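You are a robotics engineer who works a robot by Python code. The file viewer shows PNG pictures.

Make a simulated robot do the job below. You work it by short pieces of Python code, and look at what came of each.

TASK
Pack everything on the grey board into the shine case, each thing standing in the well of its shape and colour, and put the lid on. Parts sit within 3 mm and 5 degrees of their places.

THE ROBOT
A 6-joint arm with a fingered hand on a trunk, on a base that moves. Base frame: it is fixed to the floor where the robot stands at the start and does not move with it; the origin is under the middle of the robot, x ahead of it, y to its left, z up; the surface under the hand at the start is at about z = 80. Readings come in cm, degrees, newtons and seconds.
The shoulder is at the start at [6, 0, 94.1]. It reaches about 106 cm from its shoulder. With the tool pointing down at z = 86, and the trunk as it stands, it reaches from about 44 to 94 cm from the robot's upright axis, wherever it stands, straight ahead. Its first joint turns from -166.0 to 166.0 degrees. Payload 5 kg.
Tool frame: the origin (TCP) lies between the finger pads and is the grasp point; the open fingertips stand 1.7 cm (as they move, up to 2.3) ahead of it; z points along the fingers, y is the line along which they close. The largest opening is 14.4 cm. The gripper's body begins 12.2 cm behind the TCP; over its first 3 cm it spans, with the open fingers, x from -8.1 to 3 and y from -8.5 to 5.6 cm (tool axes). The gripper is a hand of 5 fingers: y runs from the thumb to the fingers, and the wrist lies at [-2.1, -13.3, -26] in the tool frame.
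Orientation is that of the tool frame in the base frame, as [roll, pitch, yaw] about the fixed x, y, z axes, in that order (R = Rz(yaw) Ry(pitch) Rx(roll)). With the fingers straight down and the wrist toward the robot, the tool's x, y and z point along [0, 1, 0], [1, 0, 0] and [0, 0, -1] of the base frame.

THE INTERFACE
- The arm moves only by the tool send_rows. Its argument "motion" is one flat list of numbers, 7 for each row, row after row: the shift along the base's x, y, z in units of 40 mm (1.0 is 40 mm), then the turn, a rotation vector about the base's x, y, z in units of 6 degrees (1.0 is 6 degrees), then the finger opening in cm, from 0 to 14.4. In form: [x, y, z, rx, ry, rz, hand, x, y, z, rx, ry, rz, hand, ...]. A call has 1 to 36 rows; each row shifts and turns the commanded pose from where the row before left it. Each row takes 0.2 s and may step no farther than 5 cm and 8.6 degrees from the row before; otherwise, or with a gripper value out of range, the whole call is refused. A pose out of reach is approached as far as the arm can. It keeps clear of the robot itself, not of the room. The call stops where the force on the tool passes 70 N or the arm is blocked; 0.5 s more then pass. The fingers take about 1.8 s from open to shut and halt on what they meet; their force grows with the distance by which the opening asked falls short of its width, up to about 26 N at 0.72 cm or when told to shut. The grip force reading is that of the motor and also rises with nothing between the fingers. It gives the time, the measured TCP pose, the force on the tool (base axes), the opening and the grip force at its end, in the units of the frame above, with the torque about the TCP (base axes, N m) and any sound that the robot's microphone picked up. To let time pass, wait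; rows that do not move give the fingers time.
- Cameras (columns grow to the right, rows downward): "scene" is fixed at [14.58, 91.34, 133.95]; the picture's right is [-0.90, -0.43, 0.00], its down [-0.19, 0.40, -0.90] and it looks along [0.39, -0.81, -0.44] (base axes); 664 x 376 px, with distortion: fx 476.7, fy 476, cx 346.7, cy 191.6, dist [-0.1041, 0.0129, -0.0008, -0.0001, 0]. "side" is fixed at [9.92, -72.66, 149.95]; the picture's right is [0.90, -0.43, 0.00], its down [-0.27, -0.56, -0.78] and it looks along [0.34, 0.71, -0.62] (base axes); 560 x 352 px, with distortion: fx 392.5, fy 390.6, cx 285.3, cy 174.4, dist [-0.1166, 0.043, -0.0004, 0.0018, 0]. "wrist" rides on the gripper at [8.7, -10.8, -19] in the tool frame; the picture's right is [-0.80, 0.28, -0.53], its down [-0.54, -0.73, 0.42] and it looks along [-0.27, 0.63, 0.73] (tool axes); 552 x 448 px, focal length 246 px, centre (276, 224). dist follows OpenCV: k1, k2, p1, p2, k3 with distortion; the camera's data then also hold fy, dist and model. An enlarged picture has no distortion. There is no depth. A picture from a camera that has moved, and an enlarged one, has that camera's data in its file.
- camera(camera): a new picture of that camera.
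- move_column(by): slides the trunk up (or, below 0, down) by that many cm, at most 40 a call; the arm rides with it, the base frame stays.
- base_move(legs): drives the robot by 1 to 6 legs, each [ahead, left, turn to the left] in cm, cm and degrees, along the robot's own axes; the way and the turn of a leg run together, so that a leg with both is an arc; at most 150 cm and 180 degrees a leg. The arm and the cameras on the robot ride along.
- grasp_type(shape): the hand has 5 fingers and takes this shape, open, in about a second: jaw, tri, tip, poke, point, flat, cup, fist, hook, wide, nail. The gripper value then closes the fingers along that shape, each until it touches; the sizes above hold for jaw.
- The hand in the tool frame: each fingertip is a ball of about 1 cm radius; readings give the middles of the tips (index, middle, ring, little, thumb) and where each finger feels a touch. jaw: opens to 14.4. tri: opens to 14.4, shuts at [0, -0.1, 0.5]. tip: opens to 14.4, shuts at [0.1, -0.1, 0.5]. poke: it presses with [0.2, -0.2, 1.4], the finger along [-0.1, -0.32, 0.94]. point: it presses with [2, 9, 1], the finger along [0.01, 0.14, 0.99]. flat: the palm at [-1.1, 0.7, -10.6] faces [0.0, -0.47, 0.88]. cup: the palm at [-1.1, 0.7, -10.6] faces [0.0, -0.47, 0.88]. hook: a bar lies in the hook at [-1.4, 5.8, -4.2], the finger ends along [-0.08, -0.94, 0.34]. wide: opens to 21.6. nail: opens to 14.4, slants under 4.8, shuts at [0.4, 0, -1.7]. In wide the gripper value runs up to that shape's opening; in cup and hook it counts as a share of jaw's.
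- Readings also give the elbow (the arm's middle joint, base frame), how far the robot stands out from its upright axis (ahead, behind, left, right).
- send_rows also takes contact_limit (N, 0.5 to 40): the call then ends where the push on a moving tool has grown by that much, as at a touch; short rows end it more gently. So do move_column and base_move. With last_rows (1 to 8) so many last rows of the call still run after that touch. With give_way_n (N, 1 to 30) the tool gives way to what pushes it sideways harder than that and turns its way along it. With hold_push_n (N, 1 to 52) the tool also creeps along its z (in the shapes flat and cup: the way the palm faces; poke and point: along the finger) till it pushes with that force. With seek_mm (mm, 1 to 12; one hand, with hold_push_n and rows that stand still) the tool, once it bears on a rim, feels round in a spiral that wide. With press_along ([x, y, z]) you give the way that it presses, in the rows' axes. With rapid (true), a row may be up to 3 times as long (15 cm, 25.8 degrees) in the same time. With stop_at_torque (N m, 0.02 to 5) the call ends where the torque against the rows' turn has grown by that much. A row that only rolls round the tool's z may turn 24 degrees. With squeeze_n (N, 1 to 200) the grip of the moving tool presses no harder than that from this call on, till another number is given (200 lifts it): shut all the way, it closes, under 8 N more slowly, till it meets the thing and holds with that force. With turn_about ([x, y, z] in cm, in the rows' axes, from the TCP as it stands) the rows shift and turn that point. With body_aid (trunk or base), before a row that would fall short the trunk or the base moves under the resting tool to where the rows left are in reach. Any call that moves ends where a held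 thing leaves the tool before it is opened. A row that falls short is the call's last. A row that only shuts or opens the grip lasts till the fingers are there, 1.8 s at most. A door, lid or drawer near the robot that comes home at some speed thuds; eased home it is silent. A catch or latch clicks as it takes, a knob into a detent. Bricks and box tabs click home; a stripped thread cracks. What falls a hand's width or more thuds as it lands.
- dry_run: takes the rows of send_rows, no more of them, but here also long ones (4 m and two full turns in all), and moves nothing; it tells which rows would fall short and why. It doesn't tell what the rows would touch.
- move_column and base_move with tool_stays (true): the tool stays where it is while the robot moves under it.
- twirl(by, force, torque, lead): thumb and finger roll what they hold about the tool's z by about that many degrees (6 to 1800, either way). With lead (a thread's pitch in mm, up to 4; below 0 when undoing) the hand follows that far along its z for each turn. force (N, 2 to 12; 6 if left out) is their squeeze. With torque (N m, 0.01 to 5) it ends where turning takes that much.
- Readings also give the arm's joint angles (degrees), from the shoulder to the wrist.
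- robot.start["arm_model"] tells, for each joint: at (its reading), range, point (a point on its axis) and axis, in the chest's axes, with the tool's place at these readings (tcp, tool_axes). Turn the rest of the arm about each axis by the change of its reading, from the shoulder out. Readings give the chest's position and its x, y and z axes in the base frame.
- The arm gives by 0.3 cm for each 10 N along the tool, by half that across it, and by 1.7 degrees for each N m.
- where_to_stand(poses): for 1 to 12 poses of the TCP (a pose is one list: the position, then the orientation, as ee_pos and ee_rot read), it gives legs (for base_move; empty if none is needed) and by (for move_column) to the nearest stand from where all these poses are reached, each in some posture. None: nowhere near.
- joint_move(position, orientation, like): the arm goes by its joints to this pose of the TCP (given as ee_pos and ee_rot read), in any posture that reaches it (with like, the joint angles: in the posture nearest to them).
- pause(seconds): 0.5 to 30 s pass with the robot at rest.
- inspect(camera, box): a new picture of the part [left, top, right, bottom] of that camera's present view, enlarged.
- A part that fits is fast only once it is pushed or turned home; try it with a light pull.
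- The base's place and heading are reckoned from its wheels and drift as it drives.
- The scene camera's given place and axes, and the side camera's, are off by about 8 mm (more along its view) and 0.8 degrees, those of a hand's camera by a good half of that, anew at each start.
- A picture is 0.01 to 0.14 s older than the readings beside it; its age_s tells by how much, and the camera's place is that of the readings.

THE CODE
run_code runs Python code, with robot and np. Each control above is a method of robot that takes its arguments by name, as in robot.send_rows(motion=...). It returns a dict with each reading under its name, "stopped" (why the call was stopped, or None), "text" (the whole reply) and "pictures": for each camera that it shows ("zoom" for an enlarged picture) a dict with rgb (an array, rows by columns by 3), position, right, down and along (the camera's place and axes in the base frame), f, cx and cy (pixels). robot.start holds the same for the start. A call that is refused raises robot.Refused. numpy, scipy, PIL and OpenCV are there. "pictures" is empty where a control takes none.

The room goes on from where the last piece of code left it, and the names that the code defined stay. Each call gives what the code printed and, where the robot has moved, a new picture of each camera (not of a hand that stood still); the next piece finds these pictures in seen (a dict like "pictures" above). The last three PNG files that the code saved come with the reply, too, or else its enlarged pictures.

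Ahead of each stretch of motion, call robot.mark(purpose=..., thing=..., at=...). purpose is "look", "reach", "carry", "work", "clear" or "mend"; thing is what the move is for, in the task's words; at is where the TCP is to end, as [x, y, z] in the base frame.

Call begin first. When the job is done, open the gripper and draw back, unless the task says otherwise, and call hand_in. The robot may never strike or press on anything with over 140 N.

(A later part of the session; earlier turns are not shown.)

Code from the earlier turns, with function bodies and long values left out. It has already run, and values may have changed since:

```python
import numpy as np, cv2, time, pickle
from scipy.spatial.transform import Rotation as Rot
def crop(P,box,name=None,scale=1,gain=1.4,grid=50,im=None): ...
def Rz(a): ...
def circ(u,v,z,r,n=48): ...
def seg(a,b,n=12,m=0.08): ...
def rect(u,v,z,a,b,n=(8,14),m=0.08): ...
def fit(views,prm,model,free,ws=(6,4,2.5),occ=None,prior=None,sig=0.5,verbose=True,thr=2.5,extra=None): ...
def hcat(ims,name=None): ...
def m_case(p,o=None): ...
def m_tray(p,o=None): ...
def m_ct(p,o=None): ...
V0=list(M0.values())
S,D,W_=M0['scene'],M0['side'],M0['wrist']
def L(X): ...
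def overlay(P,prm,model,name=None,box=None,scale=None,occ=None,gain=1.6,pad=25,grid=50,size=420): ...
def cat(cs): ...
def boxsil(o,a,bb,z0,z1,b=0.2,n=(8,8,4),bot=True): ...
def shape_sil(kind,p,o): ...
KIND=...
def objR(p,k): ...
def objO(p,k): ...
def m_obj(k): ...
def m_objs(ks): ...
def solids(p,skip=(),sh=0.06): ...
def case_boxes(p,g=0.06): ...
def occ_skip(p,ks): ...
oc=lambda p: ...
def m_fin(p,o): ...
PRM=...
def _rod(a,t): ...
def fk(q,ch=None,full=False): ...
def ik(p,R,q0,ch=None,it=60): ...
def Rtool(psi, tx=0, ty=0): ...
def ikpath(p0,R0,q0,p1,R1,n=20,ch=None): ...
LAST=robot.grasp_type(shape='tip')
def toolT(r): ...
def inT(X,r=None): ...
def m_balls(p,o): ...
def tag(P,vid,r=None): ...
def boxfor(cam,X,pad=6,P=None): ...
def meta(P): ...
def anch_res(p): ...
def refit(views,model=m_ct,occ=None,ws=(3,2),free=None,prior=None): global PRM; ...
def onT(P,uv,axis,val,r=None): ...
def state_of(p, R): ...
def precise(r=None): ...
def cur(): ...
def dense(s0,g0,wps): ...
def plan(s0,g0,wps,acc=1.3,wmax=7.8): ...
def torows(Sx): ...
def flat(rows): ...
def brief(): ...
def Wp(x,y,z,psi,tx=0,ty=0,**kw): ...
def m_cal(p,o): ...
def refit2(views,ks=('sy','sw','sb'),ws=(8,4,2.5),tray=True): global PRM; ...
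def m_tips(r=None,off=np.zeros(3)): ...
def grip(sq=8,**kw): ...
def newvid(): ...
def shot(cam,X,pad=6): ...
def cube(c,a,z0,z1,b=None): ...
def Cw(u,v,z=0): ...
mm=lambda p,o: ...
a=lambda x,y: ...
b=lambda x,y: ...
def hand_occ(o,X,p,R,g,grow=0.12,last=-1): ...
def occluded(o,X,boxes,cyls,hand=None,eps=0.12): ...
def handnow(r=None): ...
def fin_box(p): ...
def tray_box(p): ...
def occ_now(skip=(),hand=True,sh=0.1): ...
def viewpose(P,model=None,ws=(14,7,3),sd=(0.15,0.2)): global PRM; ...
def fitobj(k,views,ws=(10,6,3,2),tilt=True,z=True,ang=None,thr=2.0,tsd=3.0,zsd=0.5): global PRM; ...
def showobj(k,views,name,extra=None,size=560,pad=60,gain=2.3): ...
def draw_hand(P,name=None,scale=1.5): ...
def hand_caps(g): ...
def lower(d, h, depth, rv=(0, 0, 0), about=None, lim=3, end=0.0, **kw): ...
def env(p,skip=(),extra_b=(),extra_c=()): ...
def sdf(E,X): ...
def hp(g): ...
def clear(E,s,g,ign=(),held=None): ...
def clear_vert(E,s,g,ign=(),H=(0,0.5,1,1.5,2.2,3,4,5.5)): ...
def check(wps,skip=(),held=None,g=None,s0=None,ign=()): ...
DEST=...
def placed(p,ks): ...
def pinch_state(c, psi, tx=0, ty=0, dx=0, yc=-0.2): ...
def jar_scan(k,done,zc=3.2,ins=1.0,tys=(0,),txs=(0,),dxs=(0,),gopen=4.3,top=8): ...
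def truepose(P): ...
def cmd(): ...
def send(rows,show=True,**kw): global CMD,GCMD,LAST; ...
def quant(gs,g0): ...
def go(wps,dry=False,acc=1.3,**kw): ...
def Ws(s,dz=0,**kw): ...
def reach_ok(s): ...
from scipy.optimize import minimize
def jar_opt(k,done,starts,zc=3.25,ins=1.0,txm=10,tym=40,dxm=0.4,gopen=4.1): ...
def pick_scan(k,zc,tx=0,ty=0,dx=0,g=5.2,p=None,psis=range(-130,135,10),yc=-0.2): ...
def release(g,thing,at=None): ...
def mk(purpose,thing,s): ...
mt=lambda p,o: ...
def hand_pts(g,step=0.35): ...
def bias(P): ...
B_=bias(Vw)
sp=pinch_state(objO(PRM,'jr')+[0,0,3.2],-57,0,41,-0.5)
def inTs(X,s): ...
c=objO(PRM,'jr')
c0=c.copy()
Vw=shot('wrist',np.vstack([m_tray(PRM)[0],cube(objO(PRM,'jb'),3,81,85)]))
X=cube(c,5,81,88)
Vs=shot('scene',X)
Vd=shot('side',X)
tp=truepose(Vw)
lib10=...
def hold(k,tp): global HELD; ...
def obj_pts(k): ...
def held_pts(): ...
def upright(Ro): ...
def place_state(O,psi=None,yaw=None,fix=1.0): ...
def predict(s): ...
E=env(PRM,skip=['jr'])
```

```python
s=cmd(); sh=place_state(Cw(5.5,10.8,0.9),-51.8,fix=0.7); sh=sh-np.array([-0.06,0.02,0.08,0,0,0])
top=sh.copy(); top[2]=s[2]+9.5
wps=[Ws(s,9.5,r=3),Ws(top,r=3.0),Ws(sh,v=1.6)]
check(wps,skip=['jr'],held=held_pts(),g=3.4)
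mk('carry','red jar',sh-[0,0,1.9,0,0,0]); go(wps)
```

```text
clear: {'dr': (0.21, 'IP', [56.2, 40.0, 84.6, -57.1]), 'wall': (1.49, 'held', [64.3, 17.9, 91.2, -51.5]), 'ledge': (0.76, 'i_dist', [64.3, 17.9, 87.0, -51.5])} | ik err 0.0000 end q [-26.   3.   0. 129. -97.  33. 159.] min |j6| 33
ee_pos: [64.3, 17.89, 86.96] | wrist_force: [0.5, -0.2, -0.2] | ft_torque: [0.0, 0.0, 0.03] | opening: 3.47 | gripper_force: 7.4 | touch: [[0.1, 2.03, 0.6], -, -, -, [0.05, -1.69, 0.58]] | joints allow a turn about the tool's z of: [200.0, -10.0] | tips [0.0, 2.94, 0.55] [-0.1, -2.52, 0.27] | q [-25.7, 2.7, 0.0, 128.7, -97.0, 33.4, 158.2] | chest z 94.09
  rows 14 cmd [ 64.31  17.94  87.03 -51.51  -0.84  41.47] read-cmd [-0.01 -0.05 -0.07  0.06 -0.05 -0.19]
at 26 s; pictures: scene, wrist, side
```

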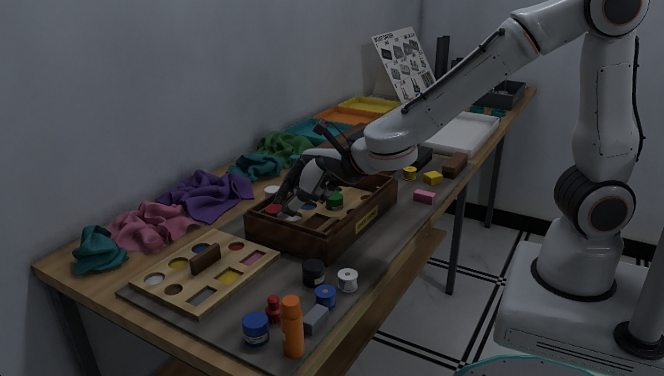

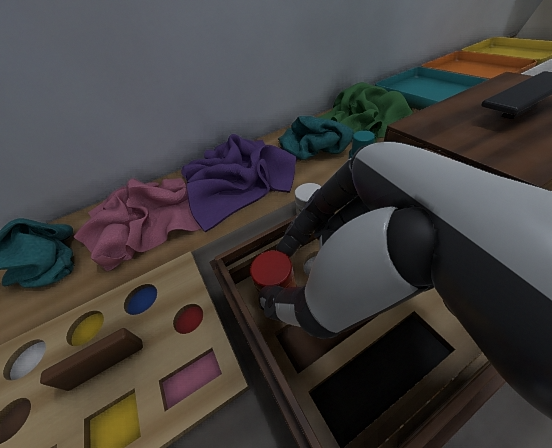

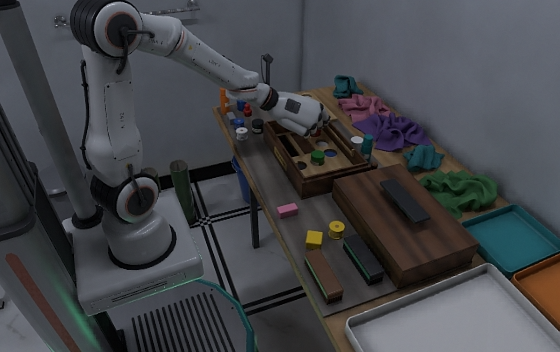

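```python
def hover_fit(k,ref=None,wpts=None,a=4.5,ws=(14,8,4,2),**kw):
    global Vw,Vs,Vd,TP
    s=cmd(); predict(s); c=objO(PRM,k); X=cube(c,a,c[2]-1.5,c[2]+PRM[KIND[k]+'.h']+1)
    ref=ref or m_case
    Vw=shot('wrist',np.vstack([ref(PRM,np.array(s[:3]))[0] if wpts is None else wpts,X])); Vs=shot('scene',X); Vd=shot('side',X)
    viewpose(Vw,ref); TP=truepose(Vw); print('  true',TP.round(2),'true-cmd',(TP-s).round(2))
    predict(TP); o0=objO(PRM,k); fitobj(k,[Vw,Vs,Vd],ws=ws,**kw); print('  vs predicted',objO(PRM,k)-o0,'case frame',L(objO(PRM,k)))
    showobj(k,[Vw,Vs,Vd],'a.png',ref)
hover_fit('jr',m_ct)
print('grip point in tool',inTs(objO(PRM,'jr')+objR(PRM,'jr')@[0,0,3.2],TP))
```

```text
fit: [('v9', 450, 0.24)]
  view corr [-0.041, 0.164, 0.067, 0.154, 0.188, 0.079]
  true [ 64.37  18.05  87.11 -51.46  -0.62  41.23] true-cmd [ 0.05  0.11  0.08  0.05  0.21 -0.24]
fit: [('v9', 29, 0.66), ('scene', 17, 0.49), ('side', 7, 0.39)]
   {'jr:x': (65.132, 0.016), 'jr:y': (18.322, 0.009), 'jr:z': (83.522, 0.008), 'jr:tx': (-1.704, 0.199), 'jr:ty': (1.348, 0.344)}
  vs predicted [-0.01 -0.14 -0.06] case frame [ 5.58 10.76  0.83]
grip point in tool [0.41 0.23 0.88]
at 26 s; pictures: a.png
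```

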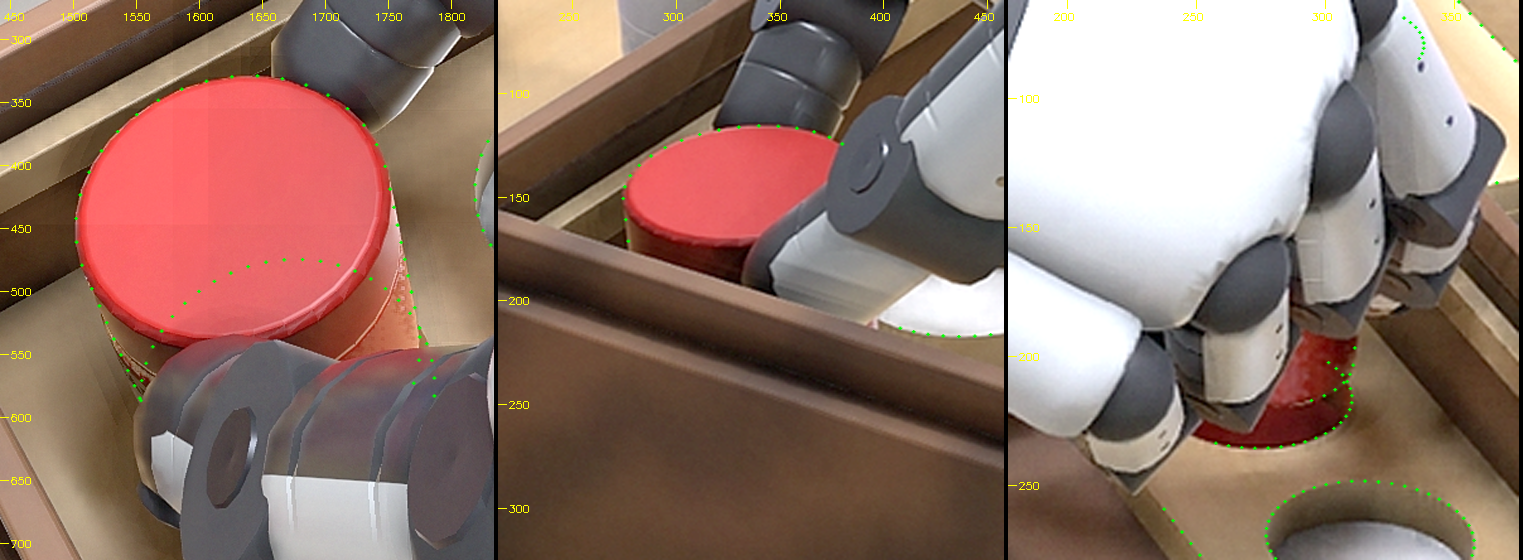

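```python
o=objO(PRM,'jr'); g=Cw(5.49,10.79)
lower((g-o)[:2],o[2]-g[2],1.0)
s=cmd(); predict(s+(TP-sh)); 
c=objO(PRM,'jr'); X=cube(c,4,c[2],c[2]+5)
Vw=shot('wrist',np.vstack([m_ct(PRM)[0],X])); viewpose(Vw,m_ct); TP=truepose(Vw); print('true-cmd',(TP-s).round(2))
Vs=shot('scene',X); Vd=shot('side',X); fitobj('jr',[Vw,Vs,Vd],ws=(14,8,4,2)); print(L(objO(PRM,'jr'))); showobj('jr',[Vw,Vs,Vd],'a.png',m_case)
```

```text
ee_pos: [64.27, 17.97, 85.21] | wrist_force: [-0.3, -0.3, 0.3] | ft_torque: [-0.01, 0.03, -0.05] | opening: 3.47 | gripper_force: 8.0 | touch: [[0.06, 2.1, 0.51], -, -, -, [0.09, -1.67, 0.56]] | joints allow a turn about the tool's z of: [210.0, -10.0] | tips [0.0, 2.94, 0.55] [-0.1, -2.52, 0.27] | q [-25.9, 4.6, 0.0, 129.7, -101.9, 33.6, 163.9] | chest z 94.09
  moved [-0.03  0.08 -1.75 -0.17  0.1   0.09] foot at -0.92
fit: [('v10', 414, 0.25)]
  view corr [-0.083, -0.032, 0.03, 0.065, 0.221, 0.178]
true-cmd [-0.01  0.14  0.12  0.    0.25 -0.23]
fit: [('v10', 31, 0.46), ('scene', 7, 0.38), ('side', 1, 0.3)]
   {'jr:x': (64.927, 0.019), 'jr:y': (18.471, 0.01), 'jr:z': (81.809, 0.014), 'jr:tx': (-0.453, 0.203), 'jr:ty': (1.691, 0.384)}
[ 5.37 10.89 -0.88]
at 28 s; pictures: scene, wrist, side, a.png
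```

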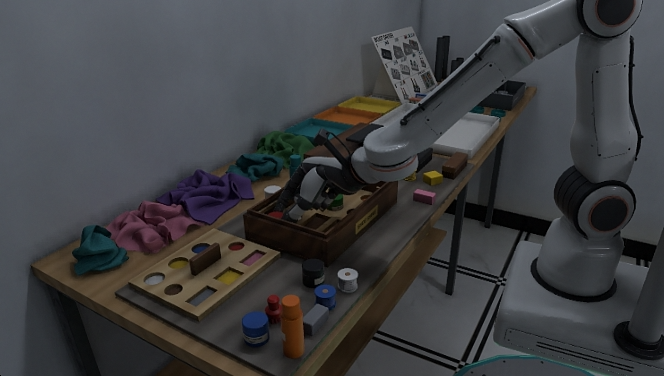

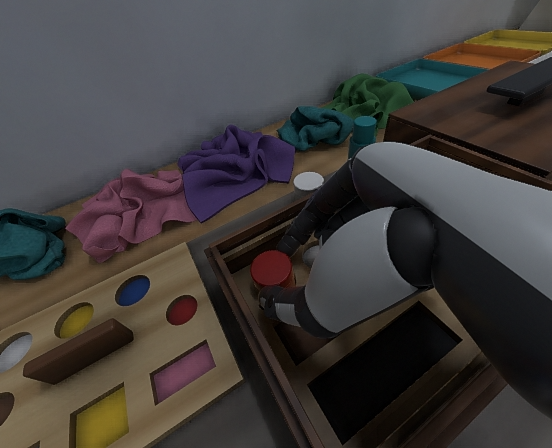

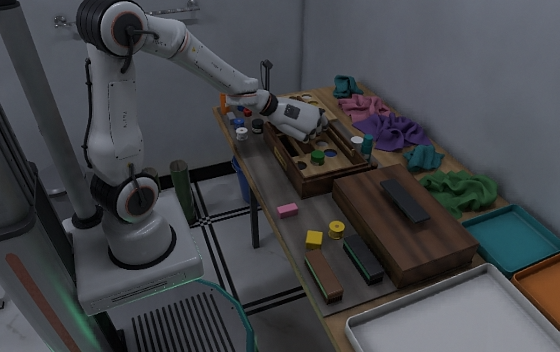

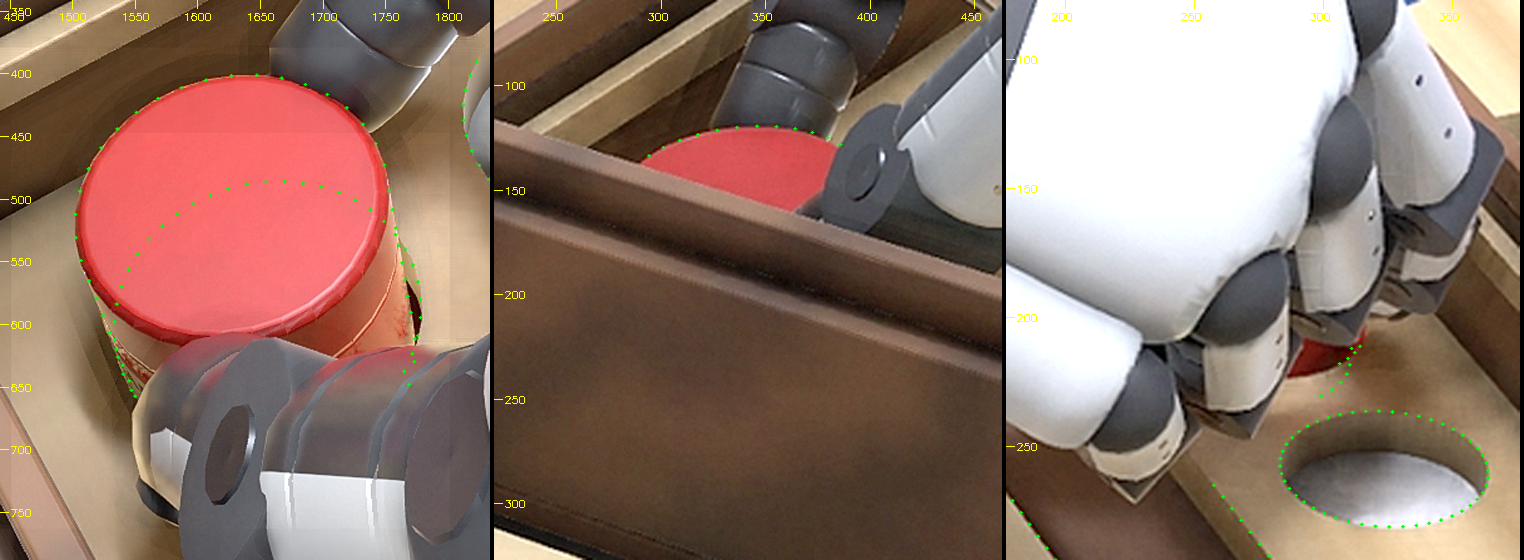

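```python
PRM.update({'jr:tx':0.,'jr:ty':0.}); PRM=placed(PRM,['jr'])
print('blue pick'); pick_scan('jb',3.1,g=5.2,yc=0.0)
def place_scan(k,done,zc=3.15,tx=0,ty=0,dx=0,g=4.4,psis=range(-130,135,6),p=None,cp=None,th=0.1):
    p=p or placed(PRM,done); E=env(p,skip=[k]); cp=Cw(*DEST[k],-1+zc) if cp is None else cp
    for psi in psis:
        c=min(clear_vert(E,pinch_state(cp,psi,tx,ty,dx,yc),g) for yc in(-0.25,0.05))
        if c[0]>th: print(' ',k,psi,'%.2f'%c[0],c[1:],reach_ok(pinch_state(cp,psi,tx,ty,dx)))
print('blue place'); place_scan('jb',[])
for ty in (0,15,25):
    print('white pick',ty); pick_scan('jw',3.2,0,ty,g=5.2,yc=0.0,psis=range(-110,-40,8))
    print('white place',ty); place_scan('jw',['jb'],zc=3.25,ty=ty,psis=range(-130,-50,3),th=-0.1)
for ty in (-10,-20):
    print('white pick',ty); pick_scan('jw',3.2,0,ty,g=5.2,yc=0.0,psis=range(50,130,8))
    print('white place',ty); place_scan('jw',['jb'],zc=3.25,ty=ty,psis=range(45,125,3),th=-0.1)
```

```text
blue pick
  jb -50 1.04 ('bo', 'l_mid') (True, array([-58.,  38.,   0.,  71., -67., 104.,  82.]), 0.27)
  jb -40 1.24 ('bo', 'IP') (True, array([-58.,  33.,   0.,  77., -66.,  94.,  81.]), 0.3)
  jb -30 0.36 ('bo', 'IP') (True, array([-58.,  30.,   0.,  83., -64.,  84.,  78.]), 0.32)
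  jb 40 0.94 ('bo', 'IP') (True, array([-45.,  15.,   0., 104., -14.,  28.,   3.]), 0.2)
  jb 50 1.03 ('dr', 't_dist') (True, array([-42.,  16.,   0., 103.,   4.,  29., -24.]), 0.2)
  jb 60 0.49 ('dr', 't_dist') (True, array([-40.,  17.,   0., 101.,  17.,  33., -47.]), 0.23)
  jb 120 0.48 ('dr', 't_dist') (True, array([ -34.,   36.,    0.,   73.,   14.,   86., -124.]), 0.31)
  jb 130 1.02 ('dr', 't_dist') (True, array([ -34.,   40.,    0.,   66.,    8.,   96., -134.]), 0.28)
blue place
  jb -112 0.47 ('ledge', 'IP') (True, array([-18.,  36.,   0.,  72., -68., 119.,  92.]), 0.26)
  jb -106 0.85 ('ledge', 'IP') (True, array([-19.,  34.,   0.,  76., -67., 114.,  91.]), 0.28)
  jb -100 1.18 ('plate', 'i_dist') (True, array([-19.,  32.,   0.,  79., -67., 109.,  90.]), 0.29)
  jb -94 1.18 ('plate', 'i_dist') (True, array([-19.,  30.,   0.,  82., -66., 103.,  89.]), 0.31)
  jb -88 1.12 ('ledge', 'DIP') (True, array([-20.,  27.,   0.,  86., -65.,  98.,  88.]), 0.32)
  jb -82 0.68 ('ledge', 'DIP') (True, array([-20.,  25.,   0.,  89., -65.,  93.,  86.]), 0.34)
  jb -76 0.23 ('ledge', 'DIP') (True, array([-20.,  23.,   0.,  92., -64.,  87.,  84.]), 0.35)
  jb 68 0.38 ('ledge', 'DIP') (True, array([   6.,   22.,    0.,   94.,   22.,   71., -114.]), 0.37)
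  jb 74 0.82 ('ledge', 'DIP') (True, array([   6.,   24.,    0.,   91.,   19.,   77., -120.]), 0.37)
  jb 80 1.10 ('wall', 'm_mid') (True, array([   6.,   26.,    0.,   87.,   16.,   82., -126.]), 0.36)
  jb 86 1.18 ('plate', 'i_dist') (True, array([   6.,   28.,    0.,   84.,   13.,   87., -131.]), 0.35)
  jb 92 1.18 ('plate', 'i_dist') (True, array([   6.,   31.,    0.,   81.,   10.,   93., -137.]), 0.34)
  jb 98 0.80 ('ledge', 'IP') (True, array([   5.,   33.,    0.,   77.,    6.,   98., -143.]), 0.33)
  jb 104 0.44 ('ledge', 'IP') (True, array([   5.,   35.,    0.,   74.,    2.,  104., -149.]), 0.31)
white pick 0
  jw -86 0.36 ('bt', 'm_mid') (True, array([-17.,  43.,   0.,  62., -69., 104.,  77.]), 0.24)
  jw -78 0.28 ('bt', 'm_mid') (True, array([-17.,  39.,   0.,  68., -66.,  95.,  76.]), 0.27)
white place 0
white pick 15
white place 15
  jw -127 -0.06 ('wall', 'IP') (True, array([-26.,  40.,   0.,  68., -72., 125., 116.]), 0.23)
  jw -124 -0.05 ('jr', 't_dist') (True, array([-26.,  38.,   0.,  70., -71., 122., 116.]), 0.25)
  jw -67 -0.04 ('jb', 'i_dist') (True, array([-25.,  14.,   0., 106., -65.,  66., 105.]), 0.37)
white pick 25
white place 25
  jw -127 -0.07 ('jr', 't_dist') (True, array([-29.,  37.,   0.,  75., -74., 119., 129.]), 0.27)
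  jw -64 -0.06 ('jb', 'i_dist') (True, array([-24.,   9.,   0., 116., -71.,  53., 122.]), 0.31)
  jw -61 -0.06 ('ledge', 'DIP') (True, array([-23.,   8.,   0., 118., -70.,  49., 120.]), 0.3)
white pick -10
  jw 58 0.28 ('bt', 'IP') (True, array([   3.,   27.,    0.,   87.,   26.,   53., -102.]), 0.31)
  jw 114 0.81 ('bt', 't_meta') (True, array([   5.,   51.,    0.,   48.,   -1.,  113., -162.]), 0.2)
  jw 122 0.32 ('wall', 'DIP') (False, array([   5.,   56.,    0.,   39.,   -9.,  124., -172.]), 0.15)
white place -10
  jw 57 -0.07 ('ledge', 'DIP') (True, array([ -3.,  13.,   0., 106.,  30.,  44., -96.]), 0.28)
  jw 114 -0.04 ('jb', 't_dist') (True, array([   0.,   32.,    0.,   79.,    8.,   97., -157.]), 0.33)
white pick -20
white place -20
  jw 54 -0.05 ('ledge', 'DIP') (True, array([ -8.,   8.,   0., 114.,  31.,  28., -90.]), 0.18)
  jw 117 -0.05 ('jb', 't_dist') (True, array([   2.,   27.,    0.,   88.,   17.,   89., -168.]), 0.36)
  jw 120 -0.07 ('ledge', 't_dist') (True, array([   2.,   28.,    0.,   86.,   15.,   92., -170.]), 0.35)
at 28 s; pictures: none, as the robot has not moved
```

```python
def jar_opt2(k,done,starts,zc=3.25,ins=1.0,tym=25,dxm=0.4,gopen=4.25):
    p=placed(PRM,done); E=env(p,skip=[k]); cp=Cw(*DEST[k],-ins+zc)
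    def ev(x):
        psi,ty,dx=x[0],np.clip(x[1],-tym,tym),np.clip(x[2]/30,-dxm,dxm); go_=gopen-(6-2*np.sqrt(9-dx*dx))
        return min(clear_vert(E,pinch_state(cp,psi,0,ty,dx,yc),go_,H=(0,0.5,1.0,1.6,2.4)) for yc in(-0.22,0.05)),pinch_state(cp,psi,0,ty,dx),dx
    for st in starts:
        st=np.array(st,float); r=minimize(lambda x:-ev(x)[0][0],st,method='Nelder-Mead',options=dict(maxfev=70,initial_simplex=np.vstack([st,st+np.diag([4,5,4])])))
        c,s,dx=ev(r.x); print(k,done,'clear %.2f'%c[0],c[1:],'psi,tx,ty',s[3:].round(1),'dx %.2f'%dx,reach_ok(s))
for dxm in(0.0,0.4):
    for tym in(0,20):
        print('dxm',dxm,'tym',tym)
        jar_opt2('jw',[],[(112,-10,10),(-68,10,-10)],dxm=dxm,tym=tym)
        jar_opt2('jw',['jb'],[(112,-10,10),(-68,10,-10),(58,-10,10)],dxm=dxm,tym=tym)
```

```text
dxm 0.0 tym 0
jw [] clear 0.03 ('wall', 'IP') psi,tx,ty [110.2   0.    0. ] dx 0.00 (True, array([  -1.,   38.,    0.,   69.,    1.,  106., -149.]), 0.29)
jw [] clear -0.12 ('ledge', 'DIP') psi,tx,ty [-70.   0.   0.] dx -0.00 (True, array([-25.,  25.,   0.,  89., -64.,  88.,  83.]), 0.34)
jw ['jb'] clear -0.05 ('wall', 'IP') psi,tx,ty [111.3   0.    0. ] dx 0.00 (True, array([  -1.,   38.,    0.,   69.,    0.,  107., -150.]), 0.29)
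jw ['jb'] clear -0.12 ('ledge', 'DIP') psi,tx,ty [-70.   0.   0.] dx -0.00 (True, array([-25.,  25.,   0.,  89., -64.,  88.,  83.]), 0.34)
jw ['jb'] clear -0.08 ('ledge', 'DIP') psi,tx,ty [60.5  0.   0. ] dx 0.00 (True, array([  -0.,   20.,    0.,   97.,   26.,   60., -100.]), 0.36)
dxm 0.0 tym 20
jw [] clear 0.35 ('ledge', 't_dist') psi,tx,ty [112.6   0.  -20. ] dx 0.00 (True, array([   2.,   25.,    0.,   90.,   20.,   85., -163.]), 0.36)
jw [] clear 0.16 ('jr', 't_dist') psi,tx,ty [-67.6   0.   20. ] dx -0.00 (True, array([-25.,  12.,   0., 110., -67.,  61., 114.]), 0.36)
jw ['jb'] clear 0.08 ('ledge', 't_dist') psi,tx,ty [117.8   0.  -16.6] dx 0.00 (True, array([   2.,   29.,    0.,   84.,   13.,   93., -166.]), 0.35)
jw ['jb'] clear 0.04 ('ledge', 'DIP') psi,tx,ty [-65.1   0.   17.9] dx -0.00 (True, array([-25.,  12.,   0., 110., -66.,  61., 109.]), 0.35)
jw ['jb'] clear -0.00 ('ledge', 'DIP') psi,tx,ty [ 58.7   0.  -10.4] dx 0.00 (True, array([ -3.,  13.,   0., 106.,  30.,  45., -99.]), 0.29)
dxm 0.4 tym 0
jw [] clear 0.37 ('wall', 'IP') psi,tx,ty [110.1   0.    0. ] dx 0.40 (True, array([  -1.,   37.,    0.,   70.,    1.,  106., -149.]), 0.3)
jw [] clear 0.22 ('jr', 't_dist') psi,tx,ty [-70.2   0.    0. ] dx -0.40 (True, array([-25.,  24.,   0.,  90., -64.,  88.,  83.]), 0.34)
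jw ['jb'] clear -0.09 ('wall', 'IP') psi,tx,ty [114.8   0.    0. ] dx 0.27 (True, array([  -1.,   39.,    0.,   67.,   -2.,  110., -154.]), 0.28)
jw ['jb'] clear -0.05 ('jb', 'i_dist') psi,tx,ty [-67.3   0.    0. ] dx -0.27 (True, array([-25.,  23.,   0.,  91., -64.,  85.,  82.]), 0.35)
jw ['jb'] clear -0.04 ('jr', 'i_dist') psi,tx,ty [57.6  0.   0. ] dx 0.28 (True, array([ -1.,  18.,   0.,  99.,  26.,  57., -97.]), 0.35)
dxm 0.4 tym 20
jw [] clear 0.72 ('ledge', 't_dist') psi,tx,ty [112.7   0.  -20. ] dx 0.40 (True, array([   2.,   24.,    0.,   91.,   20.,   85., -164.]), 0.37)
jw [] clear 0.51 ('ledge', 'DIP') psi,tx,ty [-67.6   0.   20. ] dx -0.40 (True, array([-25.,  12.,   0., 111., -67.,  61., 114.]), 0.36)
jw ['jb'] clear 0.05 ('wall', 'IP') psi,tx,ty [122.6   0.  -20. ] dx 0.28 (False, array([   2.,   29.,    0.,   85.,   13.,   95., -172.]), 0.35)
jw ['jb'] clear 0.03 ('jb', 'i_dist') psi,tx,ty [-61.3   0.   17.5] dx -0.28 (True, array([-24.,  11.,   0., 111., -65.,  58., 107.]), 0.34)
jw ['jb'] clear -0.04 ('jr', 'i_dist') psi,tx,ty [ 52.9   0.  -12. ] dx 0.40 (True, array([ -5.,  10.,   0., 109.,  29.,  37., -89.]), 0.24)
at 28 s; pictures: none, as the robot has not moved
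```

```python
s=cmd(); sp=pinch_state(objO(PRM,'Bb')+[0,0,2.8],PRM['Bb:a'],yc=-0.1)
wps=[Ws(s,7,r=2.5,g=4.1,v=2.5),Wp(58,8,99,-42,0,15,r=8,g=5.3),Ws(sp,10,r=5),Ws(sp,2.5,v=3,r=1),Ws(sp,v=1.3)]
check(wps,skip=['jr','Bb'],g=4.1); go(wps,dry=True)
release(4.1,'red jar'); brief()
```

```text
clear: {'ledge': (0.29, 'DIP', [64.3, 18.0, 85.2, -51.6]), 'wall': (0.3, 'IP', [64.3, 18.0, 85.6, -51.6]), 'board': (1.83, 'i_dist', [39.7, -31.7, 84.3, -4.5])} | ik err 0.0000 end q [ 58.  -3.   0. 126.  33.  50. -98.] min |j6| 34
22 rows; every row is in reach
ee_pos: [64.27, 17.96, 85.2] | wrist_force: [0.0, -0.4, -0.3] | mean force: [0.12, -0.31, 0.09] | ft_torque: [-0.01, -0.01, -0.01] | opening: 4.14 | gripper_force: 0.1 | joints allow a turn about the tool's z of: [210.0, -10.0] | tips [0.03, 3.14, 0.65] [0.06, -3.18, 0.48] | q [-25.8, 4.6, 0.0, 129.7, -101.9, 33.6, 163.9] | chest z 94.09
at 29 s; pictures: scene, wrist, side
```

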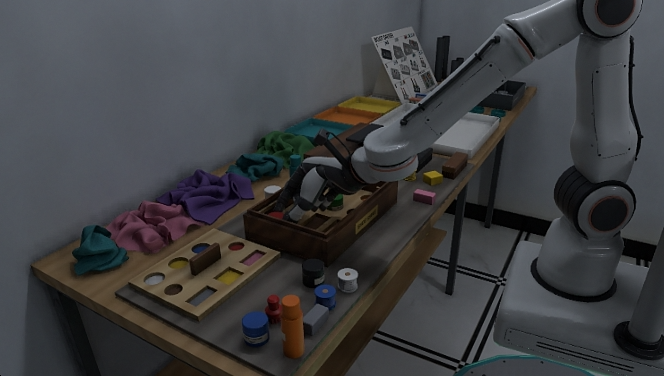

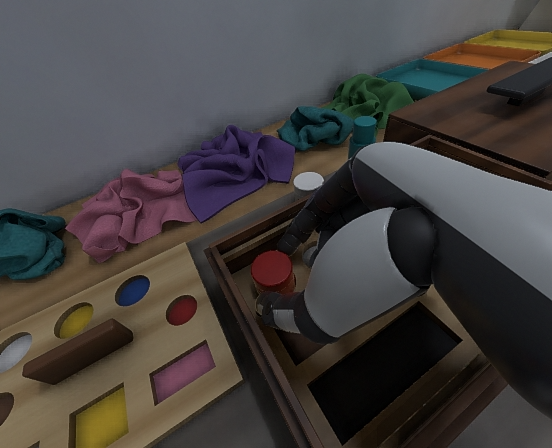

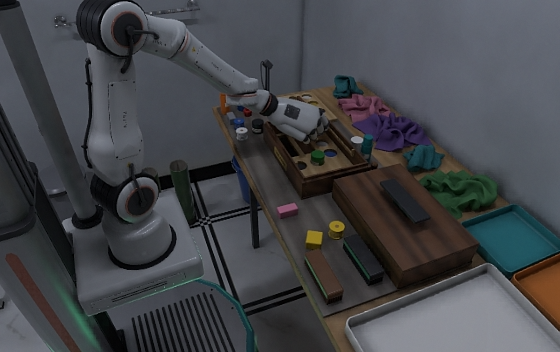

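```python
s=cmd(); di=np.array([np.cos(np.radians(-142)),np.sin(np.radians(-142)),0,0,0,0])
wps=[Ws(s+1.5*di,7,r=2.5,g=4.1,v=2.5),Wp(57,6,99,-42,0,15,r=8,g=5.3),Ws(sp,10,r=5),Ws(sp,2.5,v=3,r=1),Ws(sp,v=1.3)]
check(wps,skip=['Bb'],g=4.1,ign=['jr'])
mk('reach','brown brush',sp); go(wps)
```

```text
clear: {'ledge': (0.29, 'DIP', [64.3, 18.0, 85.2, -51.6]), 'wall': (0.37, 'IP', [64.2, 17.9, 85.6, -51.6]), 'board': (1.83, 'i_dist', [39.7, -31.7, 84.3, -4.5])} | ik err 0.0000 end q [ 58.  -3.   0. 126.  33.  50. -98.] min |j6| 33
ee_pos: [39.7, -31.68, 84.26] | wrist_force: [0.3, 0.6, -0.4] | ft_torque: [-0.03, 0.02, 0.0] | opening: 5.19 | gripper_force: 0.2 | joints allow a turn about the tool's z of: [20.0, -80.0] | tips [0.01, 3.67, 0.67] [-0.03, -3.71, 0.43] | q [58.5, -3.0, 0.0, 126.5, 33.1, 49.7, -98.1] | chest z 94.13
  rows 22 cmd [ 39.71 -31.66  84.34  -4.46  -0.    -0.  ] read-cmd [-0.01 -0.02 -0.08 -0.17 -0.09  0.03]
at 35 s; pictures: scene, wrist, side
```

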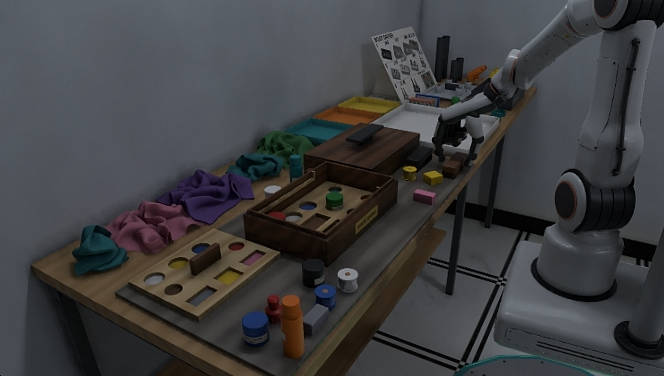

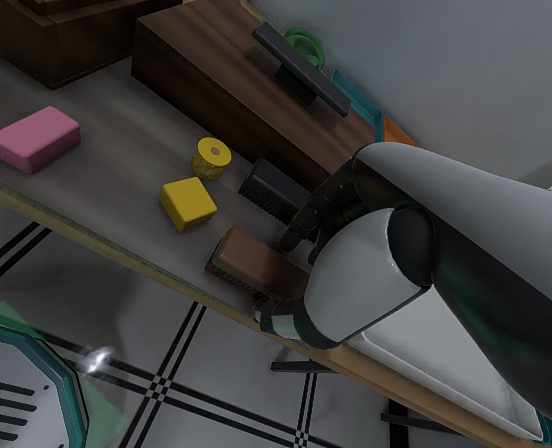

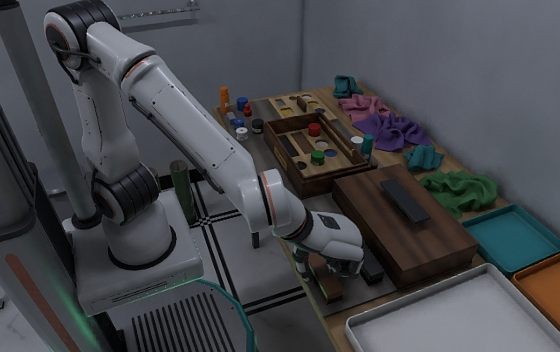

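```python
def survey(ks,a=3):
    X=np.vstack([cube(objO(PRM,k),a if KIND[k]!='brush' else 7,objO(PRM,k)[2],objO(PRM,k)[2]+PRM[KIND[k]+'.h']) for k in ks])
    return shot('scene',X),shot('side',X)
def casecheck(views):
    p=fit(views,PRM,m_case,['Cx','Cy','Ca'],ws=(6,3,2),occ=occ_now(sh=-0.15),verbose=True); print('case shift',[round(p[k]-PRM[k],3) for k in('Cx','Cy','Ca')]); return p
X=cube(Cw(0,0),17,81,88); Vs,Vd=shot('scene',X),shot('side',X); casecheck([Vs,Vd])
for k in('jr','jg'):
    fitobj(k,[Vs,Vd],tilt=False,ws=(6,3,2)); print(k,L(objO(PRM,k)))
crop(Vd,[0,0,Vd['rgb'].shape[1],Vd['rgb'].shape[0]],'b.png',1,1.8,0)
Vw=shot('wrist',np.vstack([cube(objO(PRM,k),a_,81,85) for k,a_ in(('sy',3),('ey',3),('ep',3),('Bb',4),('Bk',4))]+[objO(PRM,'Bb')+[0,7,0]]))
mr=m_objs(['sy','ey','ep','Bk','Ld'])
viewpose(Vw,mr); TP=truepose(Vw); print((TP-cmd()).round(2))
overlay(Vw,PRM,lambda p,o:cat([mr(p,o),m_obj('Bb')(p,o),m_tips()(p,o)]),'a.png',box=[0,0,Vw['rgb'].shape[1],Vw['rgb'].shape[0]],scale=0.75,gain=2.2,grid=100);
```

```text
fit: [('scene', 213, 0.07), ('side', 239, 0.11)]
case shift [0.001, -0.01, -0.005]
fit: [('scene', 15, 0.15), ('side', 35, 0.26)]
   {'jr:x': (65.068, 0.007), 'jr:y': (18.42, 0.008), 'jr:z': (81.701, 0.006)}
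jr [ 5.51 10.85 -0.99]
fit: [('scene', 26, 0.39), ('side', 32, 0.32)]
   {'jg:x': (58.446, 0.005), 'jg:y': (4.527, 0.008), 'jg:z': (81.684, 0.006)}
jg [-0.03 -3.51 -1.01]
fit: [('v11', 16, 0.48)]
  view corr [0.25, -0.019, -0.004, 0.169, 0.46, -0.101]
[ 0.21 -0.16  0.11 -0.27  0.38  0.16]
at 35 s; pictures: b.png, a.png
```

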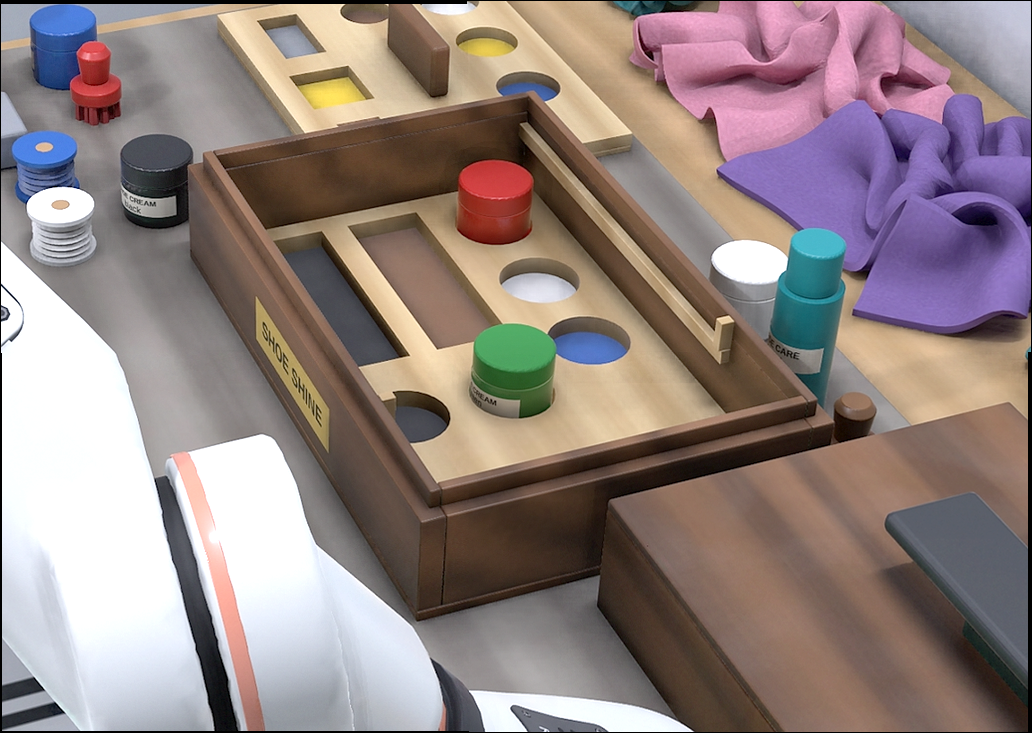

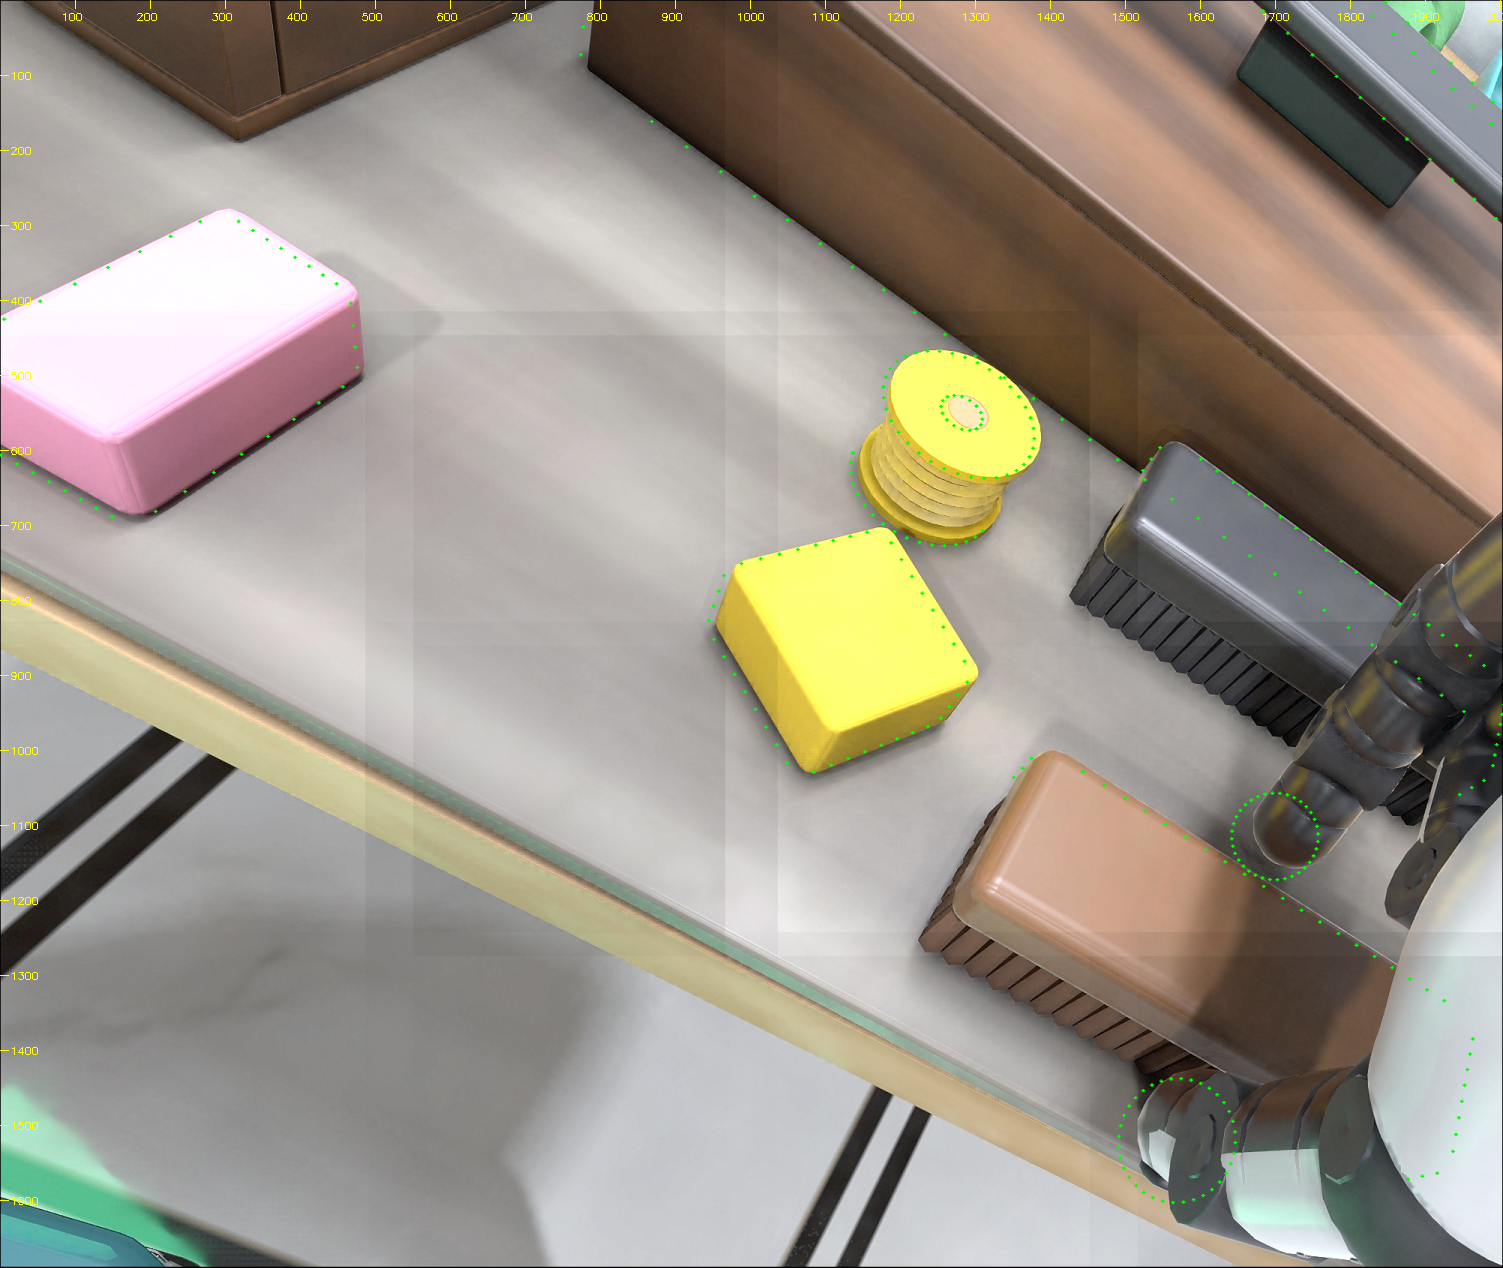

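```python
def viewpose(P,model=None,ws=(16,8,3),sd=(0.15,0.2),skip=()):
    global PRM
    v=P['vid']; fr=[v+'_%d'%i for i in range(6)]
    for k in fr: PRM[k]=0.
    h=handnow()
    def oc(p):
        B,C=solids(p,skip=skip,sh=-0.12); B2,C2=solids(p,skip=[k for k in KIND if k not in skip],sh=0.15)
        return B+B2+case_boxes(p)+[fin_box(p),tray_box(p)],C+C2,h
    PRM=fit([P],PRM,model or m_case,fr,ws=ws,occ=oc,prior={k:(0,sd[i//3]) for i,k in enumerate(fr)})
    print('  view corr',[round(PRM[k],3) for k in fr])
ks=['sy','ey','ep','Ld']; viewpose(Vw,m_objs(ks),skip=ks); TP=truepose(Vw); print((TP-cmd()).round(2))
_ss0=shape_sil if '_ss0' not in globals() else _ss0
def shape_sil(kind,p,o):
    if kind!='brush': return _ss0(kind,p,o)
    a,b,h0,h,r=[p['brush.'+s] for s in('a','b','h0','h','rr')]
    X,T=boxsil(o,a,b,h0-r,h,r,n=(8,20,3),bot=False); cs=[(X,T)]
    a2,b2=a-p['brush.in'],b-p['brush.in']
    for sg in(1,-1):
        X,T=seg([sg*a2,-b+0.4,h0],[sg*a2,b-0.4,h0],20,0.02); cs.append((X,T*(o[0]*sg>a+0.25*(o[2]-h0)*0.3)))
        X,T=seg([-a+0.4,sg*b2,h0],[a-0.4,sg*b2,h0],8,0.02); cs.append((X,T*(o[1]*sg>b+0.25*(o[2]-h0)*0.3)))
    return cat(cs)
PRM.update({'brush.rr':0.4,'brush.in':0.0,'brush.h0':1.95,'brush.a':1.88,'brush.b':5.95})
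fr=[k+s for k in('Bb','Bk') for s in(':x',':y',':a')]+['brush.a','brush.b','brush.h','brush.h0','brush.rr']
Vw['mask']=np.zeros(Vw['rgb'].shape[:2],np.uint8); cv2.fillPoly(Vw['mask'],[np.int32(np.array([(1230,850),(1420,560),(1503,500),(1503,1268),(1120,1268),(1130,1070),(1350,1040),(1380,930)])/0.75)],1); Vw['mask']=Vw['mask']>0
PRM=fit(V0+[Vw],PRM,m_objs(['Bb','Bk']),fr,ws=(5,3,2),occ=lambda p:(solids(p,sh=0.15)[0],solids(p)[1]))
print({k:(round(PRM[k],3),round(float(PRM['_sd'][k]),3)) for k in fr})
hcat([overlay(P,PRM,m_objs(['Bb','Bk']),size=620,gain=2) for P in (S,D,Vw)],'a.png');
```

```text
fit: [('v11', 163, 0.44)]
  view corr [0.236, 0.084, -0.17, 0.024, 0.009, 0.031]
[ 0.2  -0.06 -0.06 -0.14 -0.08  0.05]
fit: [('scene', 122, 0.47), ('side', 108, 0.19), ('v0', 52, 0.25), ('v11', 65, 0.37)]
{'Bb:x': (39.655, 0.003), 'Bb:y': (-31.701, 0.003), 'Bb:a': (-4.453, 0.038), 'Bk:x': (49.857, 0.003), 'Bk:y': (-31.519, 0.004), 'Bk:a': (-3.569, 0.033), 'brush.a': (1.849, 0.004), 'brush.b': (5.963, 0.003), 'brush.h': (3.588, 0.008), 'brush.h0': (2.054, 0.006), 'brush.rr': (0.43, 0.02)}
at 35 s; pictures: a.png
```

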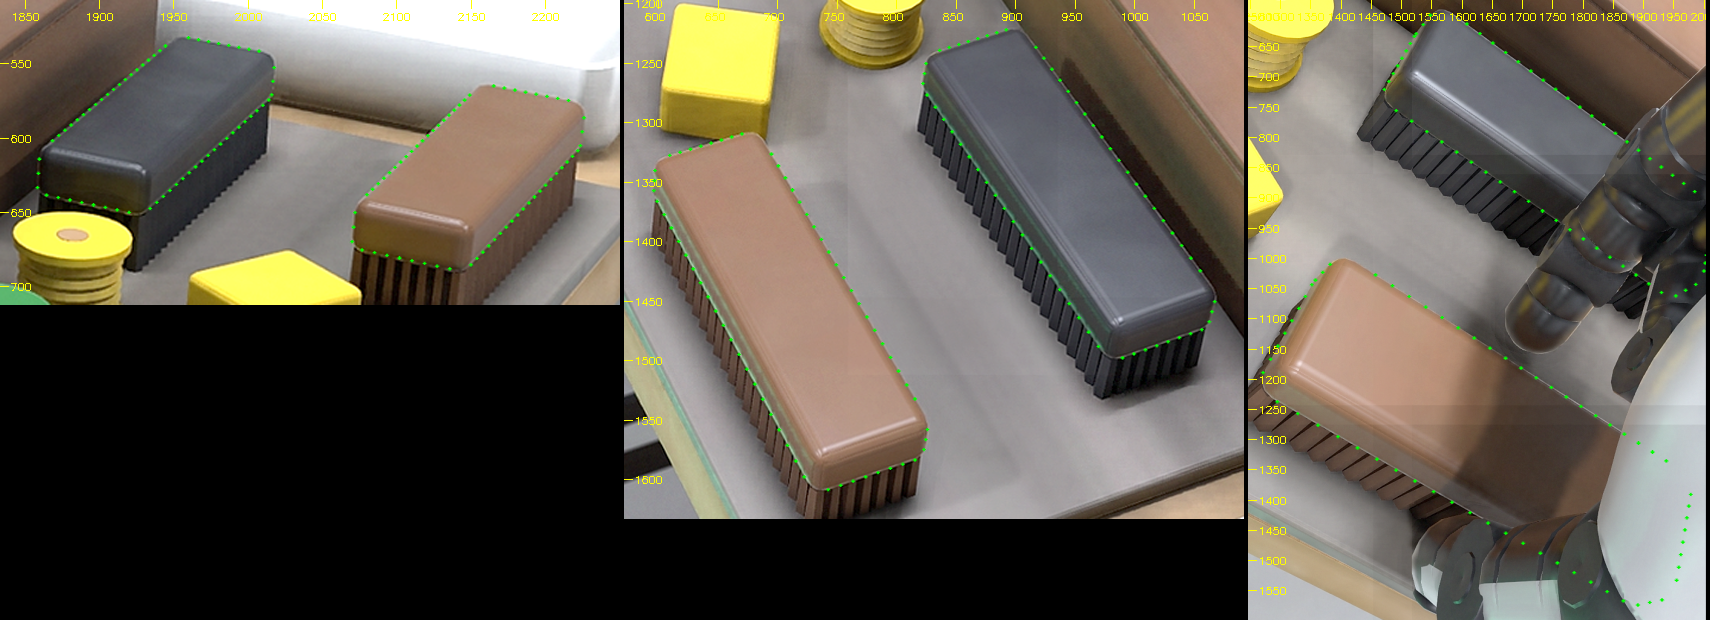

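```python
BD=[((53.52,5.98,107.27),(0,0.05,-0.04)),((49.04,-12.89,88.59),(0.10,-0.03,-0.01)),((58.69,4.57,86.9),(0,-0.02,0)),((58.66,4.47,85.06),(-0.05,0.01,0.06)),((56.19,40.14,87.24),(-0.1,0.07,0.1)),((56.22,39.98,84.53),(-0.12,0.02,0.12)),((64.31,17.94,87.03),(0.05,0.11,0.08)),((64.24,17.98,85.2),(-0.01,0.14,0.12)),((39.71,-31.66,84.34),(0.2,-0.06,-0.06))]
def bfeat(p): return np.array([1,(p[0]-57)/15,(p[1]-8)/30])
def biasf(s):
    A=np.array([bfeat(p) for p,_ in BD]); Y=np.array([b for _,b in BD]); w=np.linalg.solve(A.T@A+np.diag([0.01,0.7,0.3]),A.T@Y)
    return np.r_[bfeat(s)@w,0,0,0]
def tocmd(s): return np.array(s)-biasf(s)
def note_bias():
    BD.append((tuple(cmd()[:3]),tuple((TP-cmd())[:3])))
print(np.array([np.array(b)-biasf(p)[:3] for p,b in BD]).round(2))
def grip_at(d,sq=8):
    send([[d[0]/4,d[1]/4,d[2]/4,0,0,0,0],[0,0,0,0,0,0,0]],squeeze_n=sq)
sp=pinch_state(objO(PRM,'Bb')+[0,0,2.8],PRM['Bb:a'],yc=0.0); d=(sp-TP)[:3]; print(d)
send([[d[0]/4,d[1]/4,0,0,0,0,4.7],[0,0,0,0,0,0,0]],squeeze_n=10)
def pick_fit(k,ks,extra=None,**kw):
    global Vw,Vs,Vd,TP
    c=objO(PRM,k); c0=c.copy(); a0=PRM.get(k+':a',0); rad=7 if KIND[k]=='brush' else 3.5; X=cube(c,rad,c[2],c[2]+PRM[KIND[k]+'.h']+0.5)
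    ref=lambda p,o:cat(([m_objs(ks)(p,o)] if ks else [])+([extra(p,o)] if extra else []))
    pts=[cube(objO(PRM,q),2.5,objO(PRM,q)[2],objO(PRM,q)[2]+3) for q in ks if q!='Ld']+([extra(PRM,None)[0]] if extra else [])
    Vw=shot('wrist',np.vstack(pts+[X])); Vs=shot('scene',X); Vd=shot('side',X)
    viewpose(Vw,ref,skip=ks); TP=truepose(Vw); print('  true-cmd',(TP-cmd()).round(2),'model',biasf(cmd())[:3]); note_bias()
    fitobj(k,[Vw,Vs,Vd],**kw); print('  moved',objO(PRM,k)-c0,'yaw',round(PRM.get(k+':a',0)-a0,2)); hold(k,TP); print('  foot in tool',HELD['t'])
    showobj(k,[Vw,Vs,Vd],'a.png',m_tips())
pick_fit('Bb',['sy','ey','Ld','Bk'],zsd=0.05,tsd=1.5)
```

```text
[[-0.02  0.03 -0.07]
 [ 0.01 -0.02  0.01]
 [-0.02 -0.06 -0.04]
 [-0.07 -0.03  0.02]
 [ 0.    0.01 -0.  ]
 [-0.02 -0.04  0.02]
 [ 0.08  0.04  0.01]
 [ 0.02  0.07  0.05]
 [ 0.04  0.01  0.01]]
[-0.25  0.01  0.06]
ee_pos: [39.42, -31.8, 84.42] | wrist_force: [-0.4, 0.1, 0.8] | ft_torque: [-0.01, -0.02, -0.01] | opening: 3.64 | gripper_force: 9.7 | touch: [[-0.01, 2.01, 0.44], -, -, -, [0.04, -1.84, 0.37]] | joints allow a turn about the tool's z of: [20.0, -80.0] | tips [-0.01, 2.76, 0.54] [0.01, -2.71, 0.43] | q [58.8, -3.1, 0.0, 126.5, 33.1, 49.9, -98.4] | chest z 94.12
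fit: [('v12', 147, 0.32)]
  view corr [0.264, 0.014, 0.061, -0.073, 0.017, 0.003]
  true-cmd [ 0.25 -0.12 -0.05 -0.21 -0.03  0.02] model [ 0.16 -0.07 -0.07]
fit: [('v12', 31, 0.38), ('scene', 45, 0.48), ('side', 24, 0.37)]
   {'Bb:x': (39.824, 0.013), 'Bb:y': (-31.734, 0.005), 'Bb:z': (81.066, 0.006), 'Bb:a': (-4.505, 0.056), 'Bb:tx': (-0.523, 0.074), 'Bb:ty': (0.245, 0.246)}
  moved [ 0.17 -0.03 -0.03] yaw -0.05
  foot in tool [0.04 0.11 3.23]
at 37 s; pictures: scene, wrist, side, a.png
```

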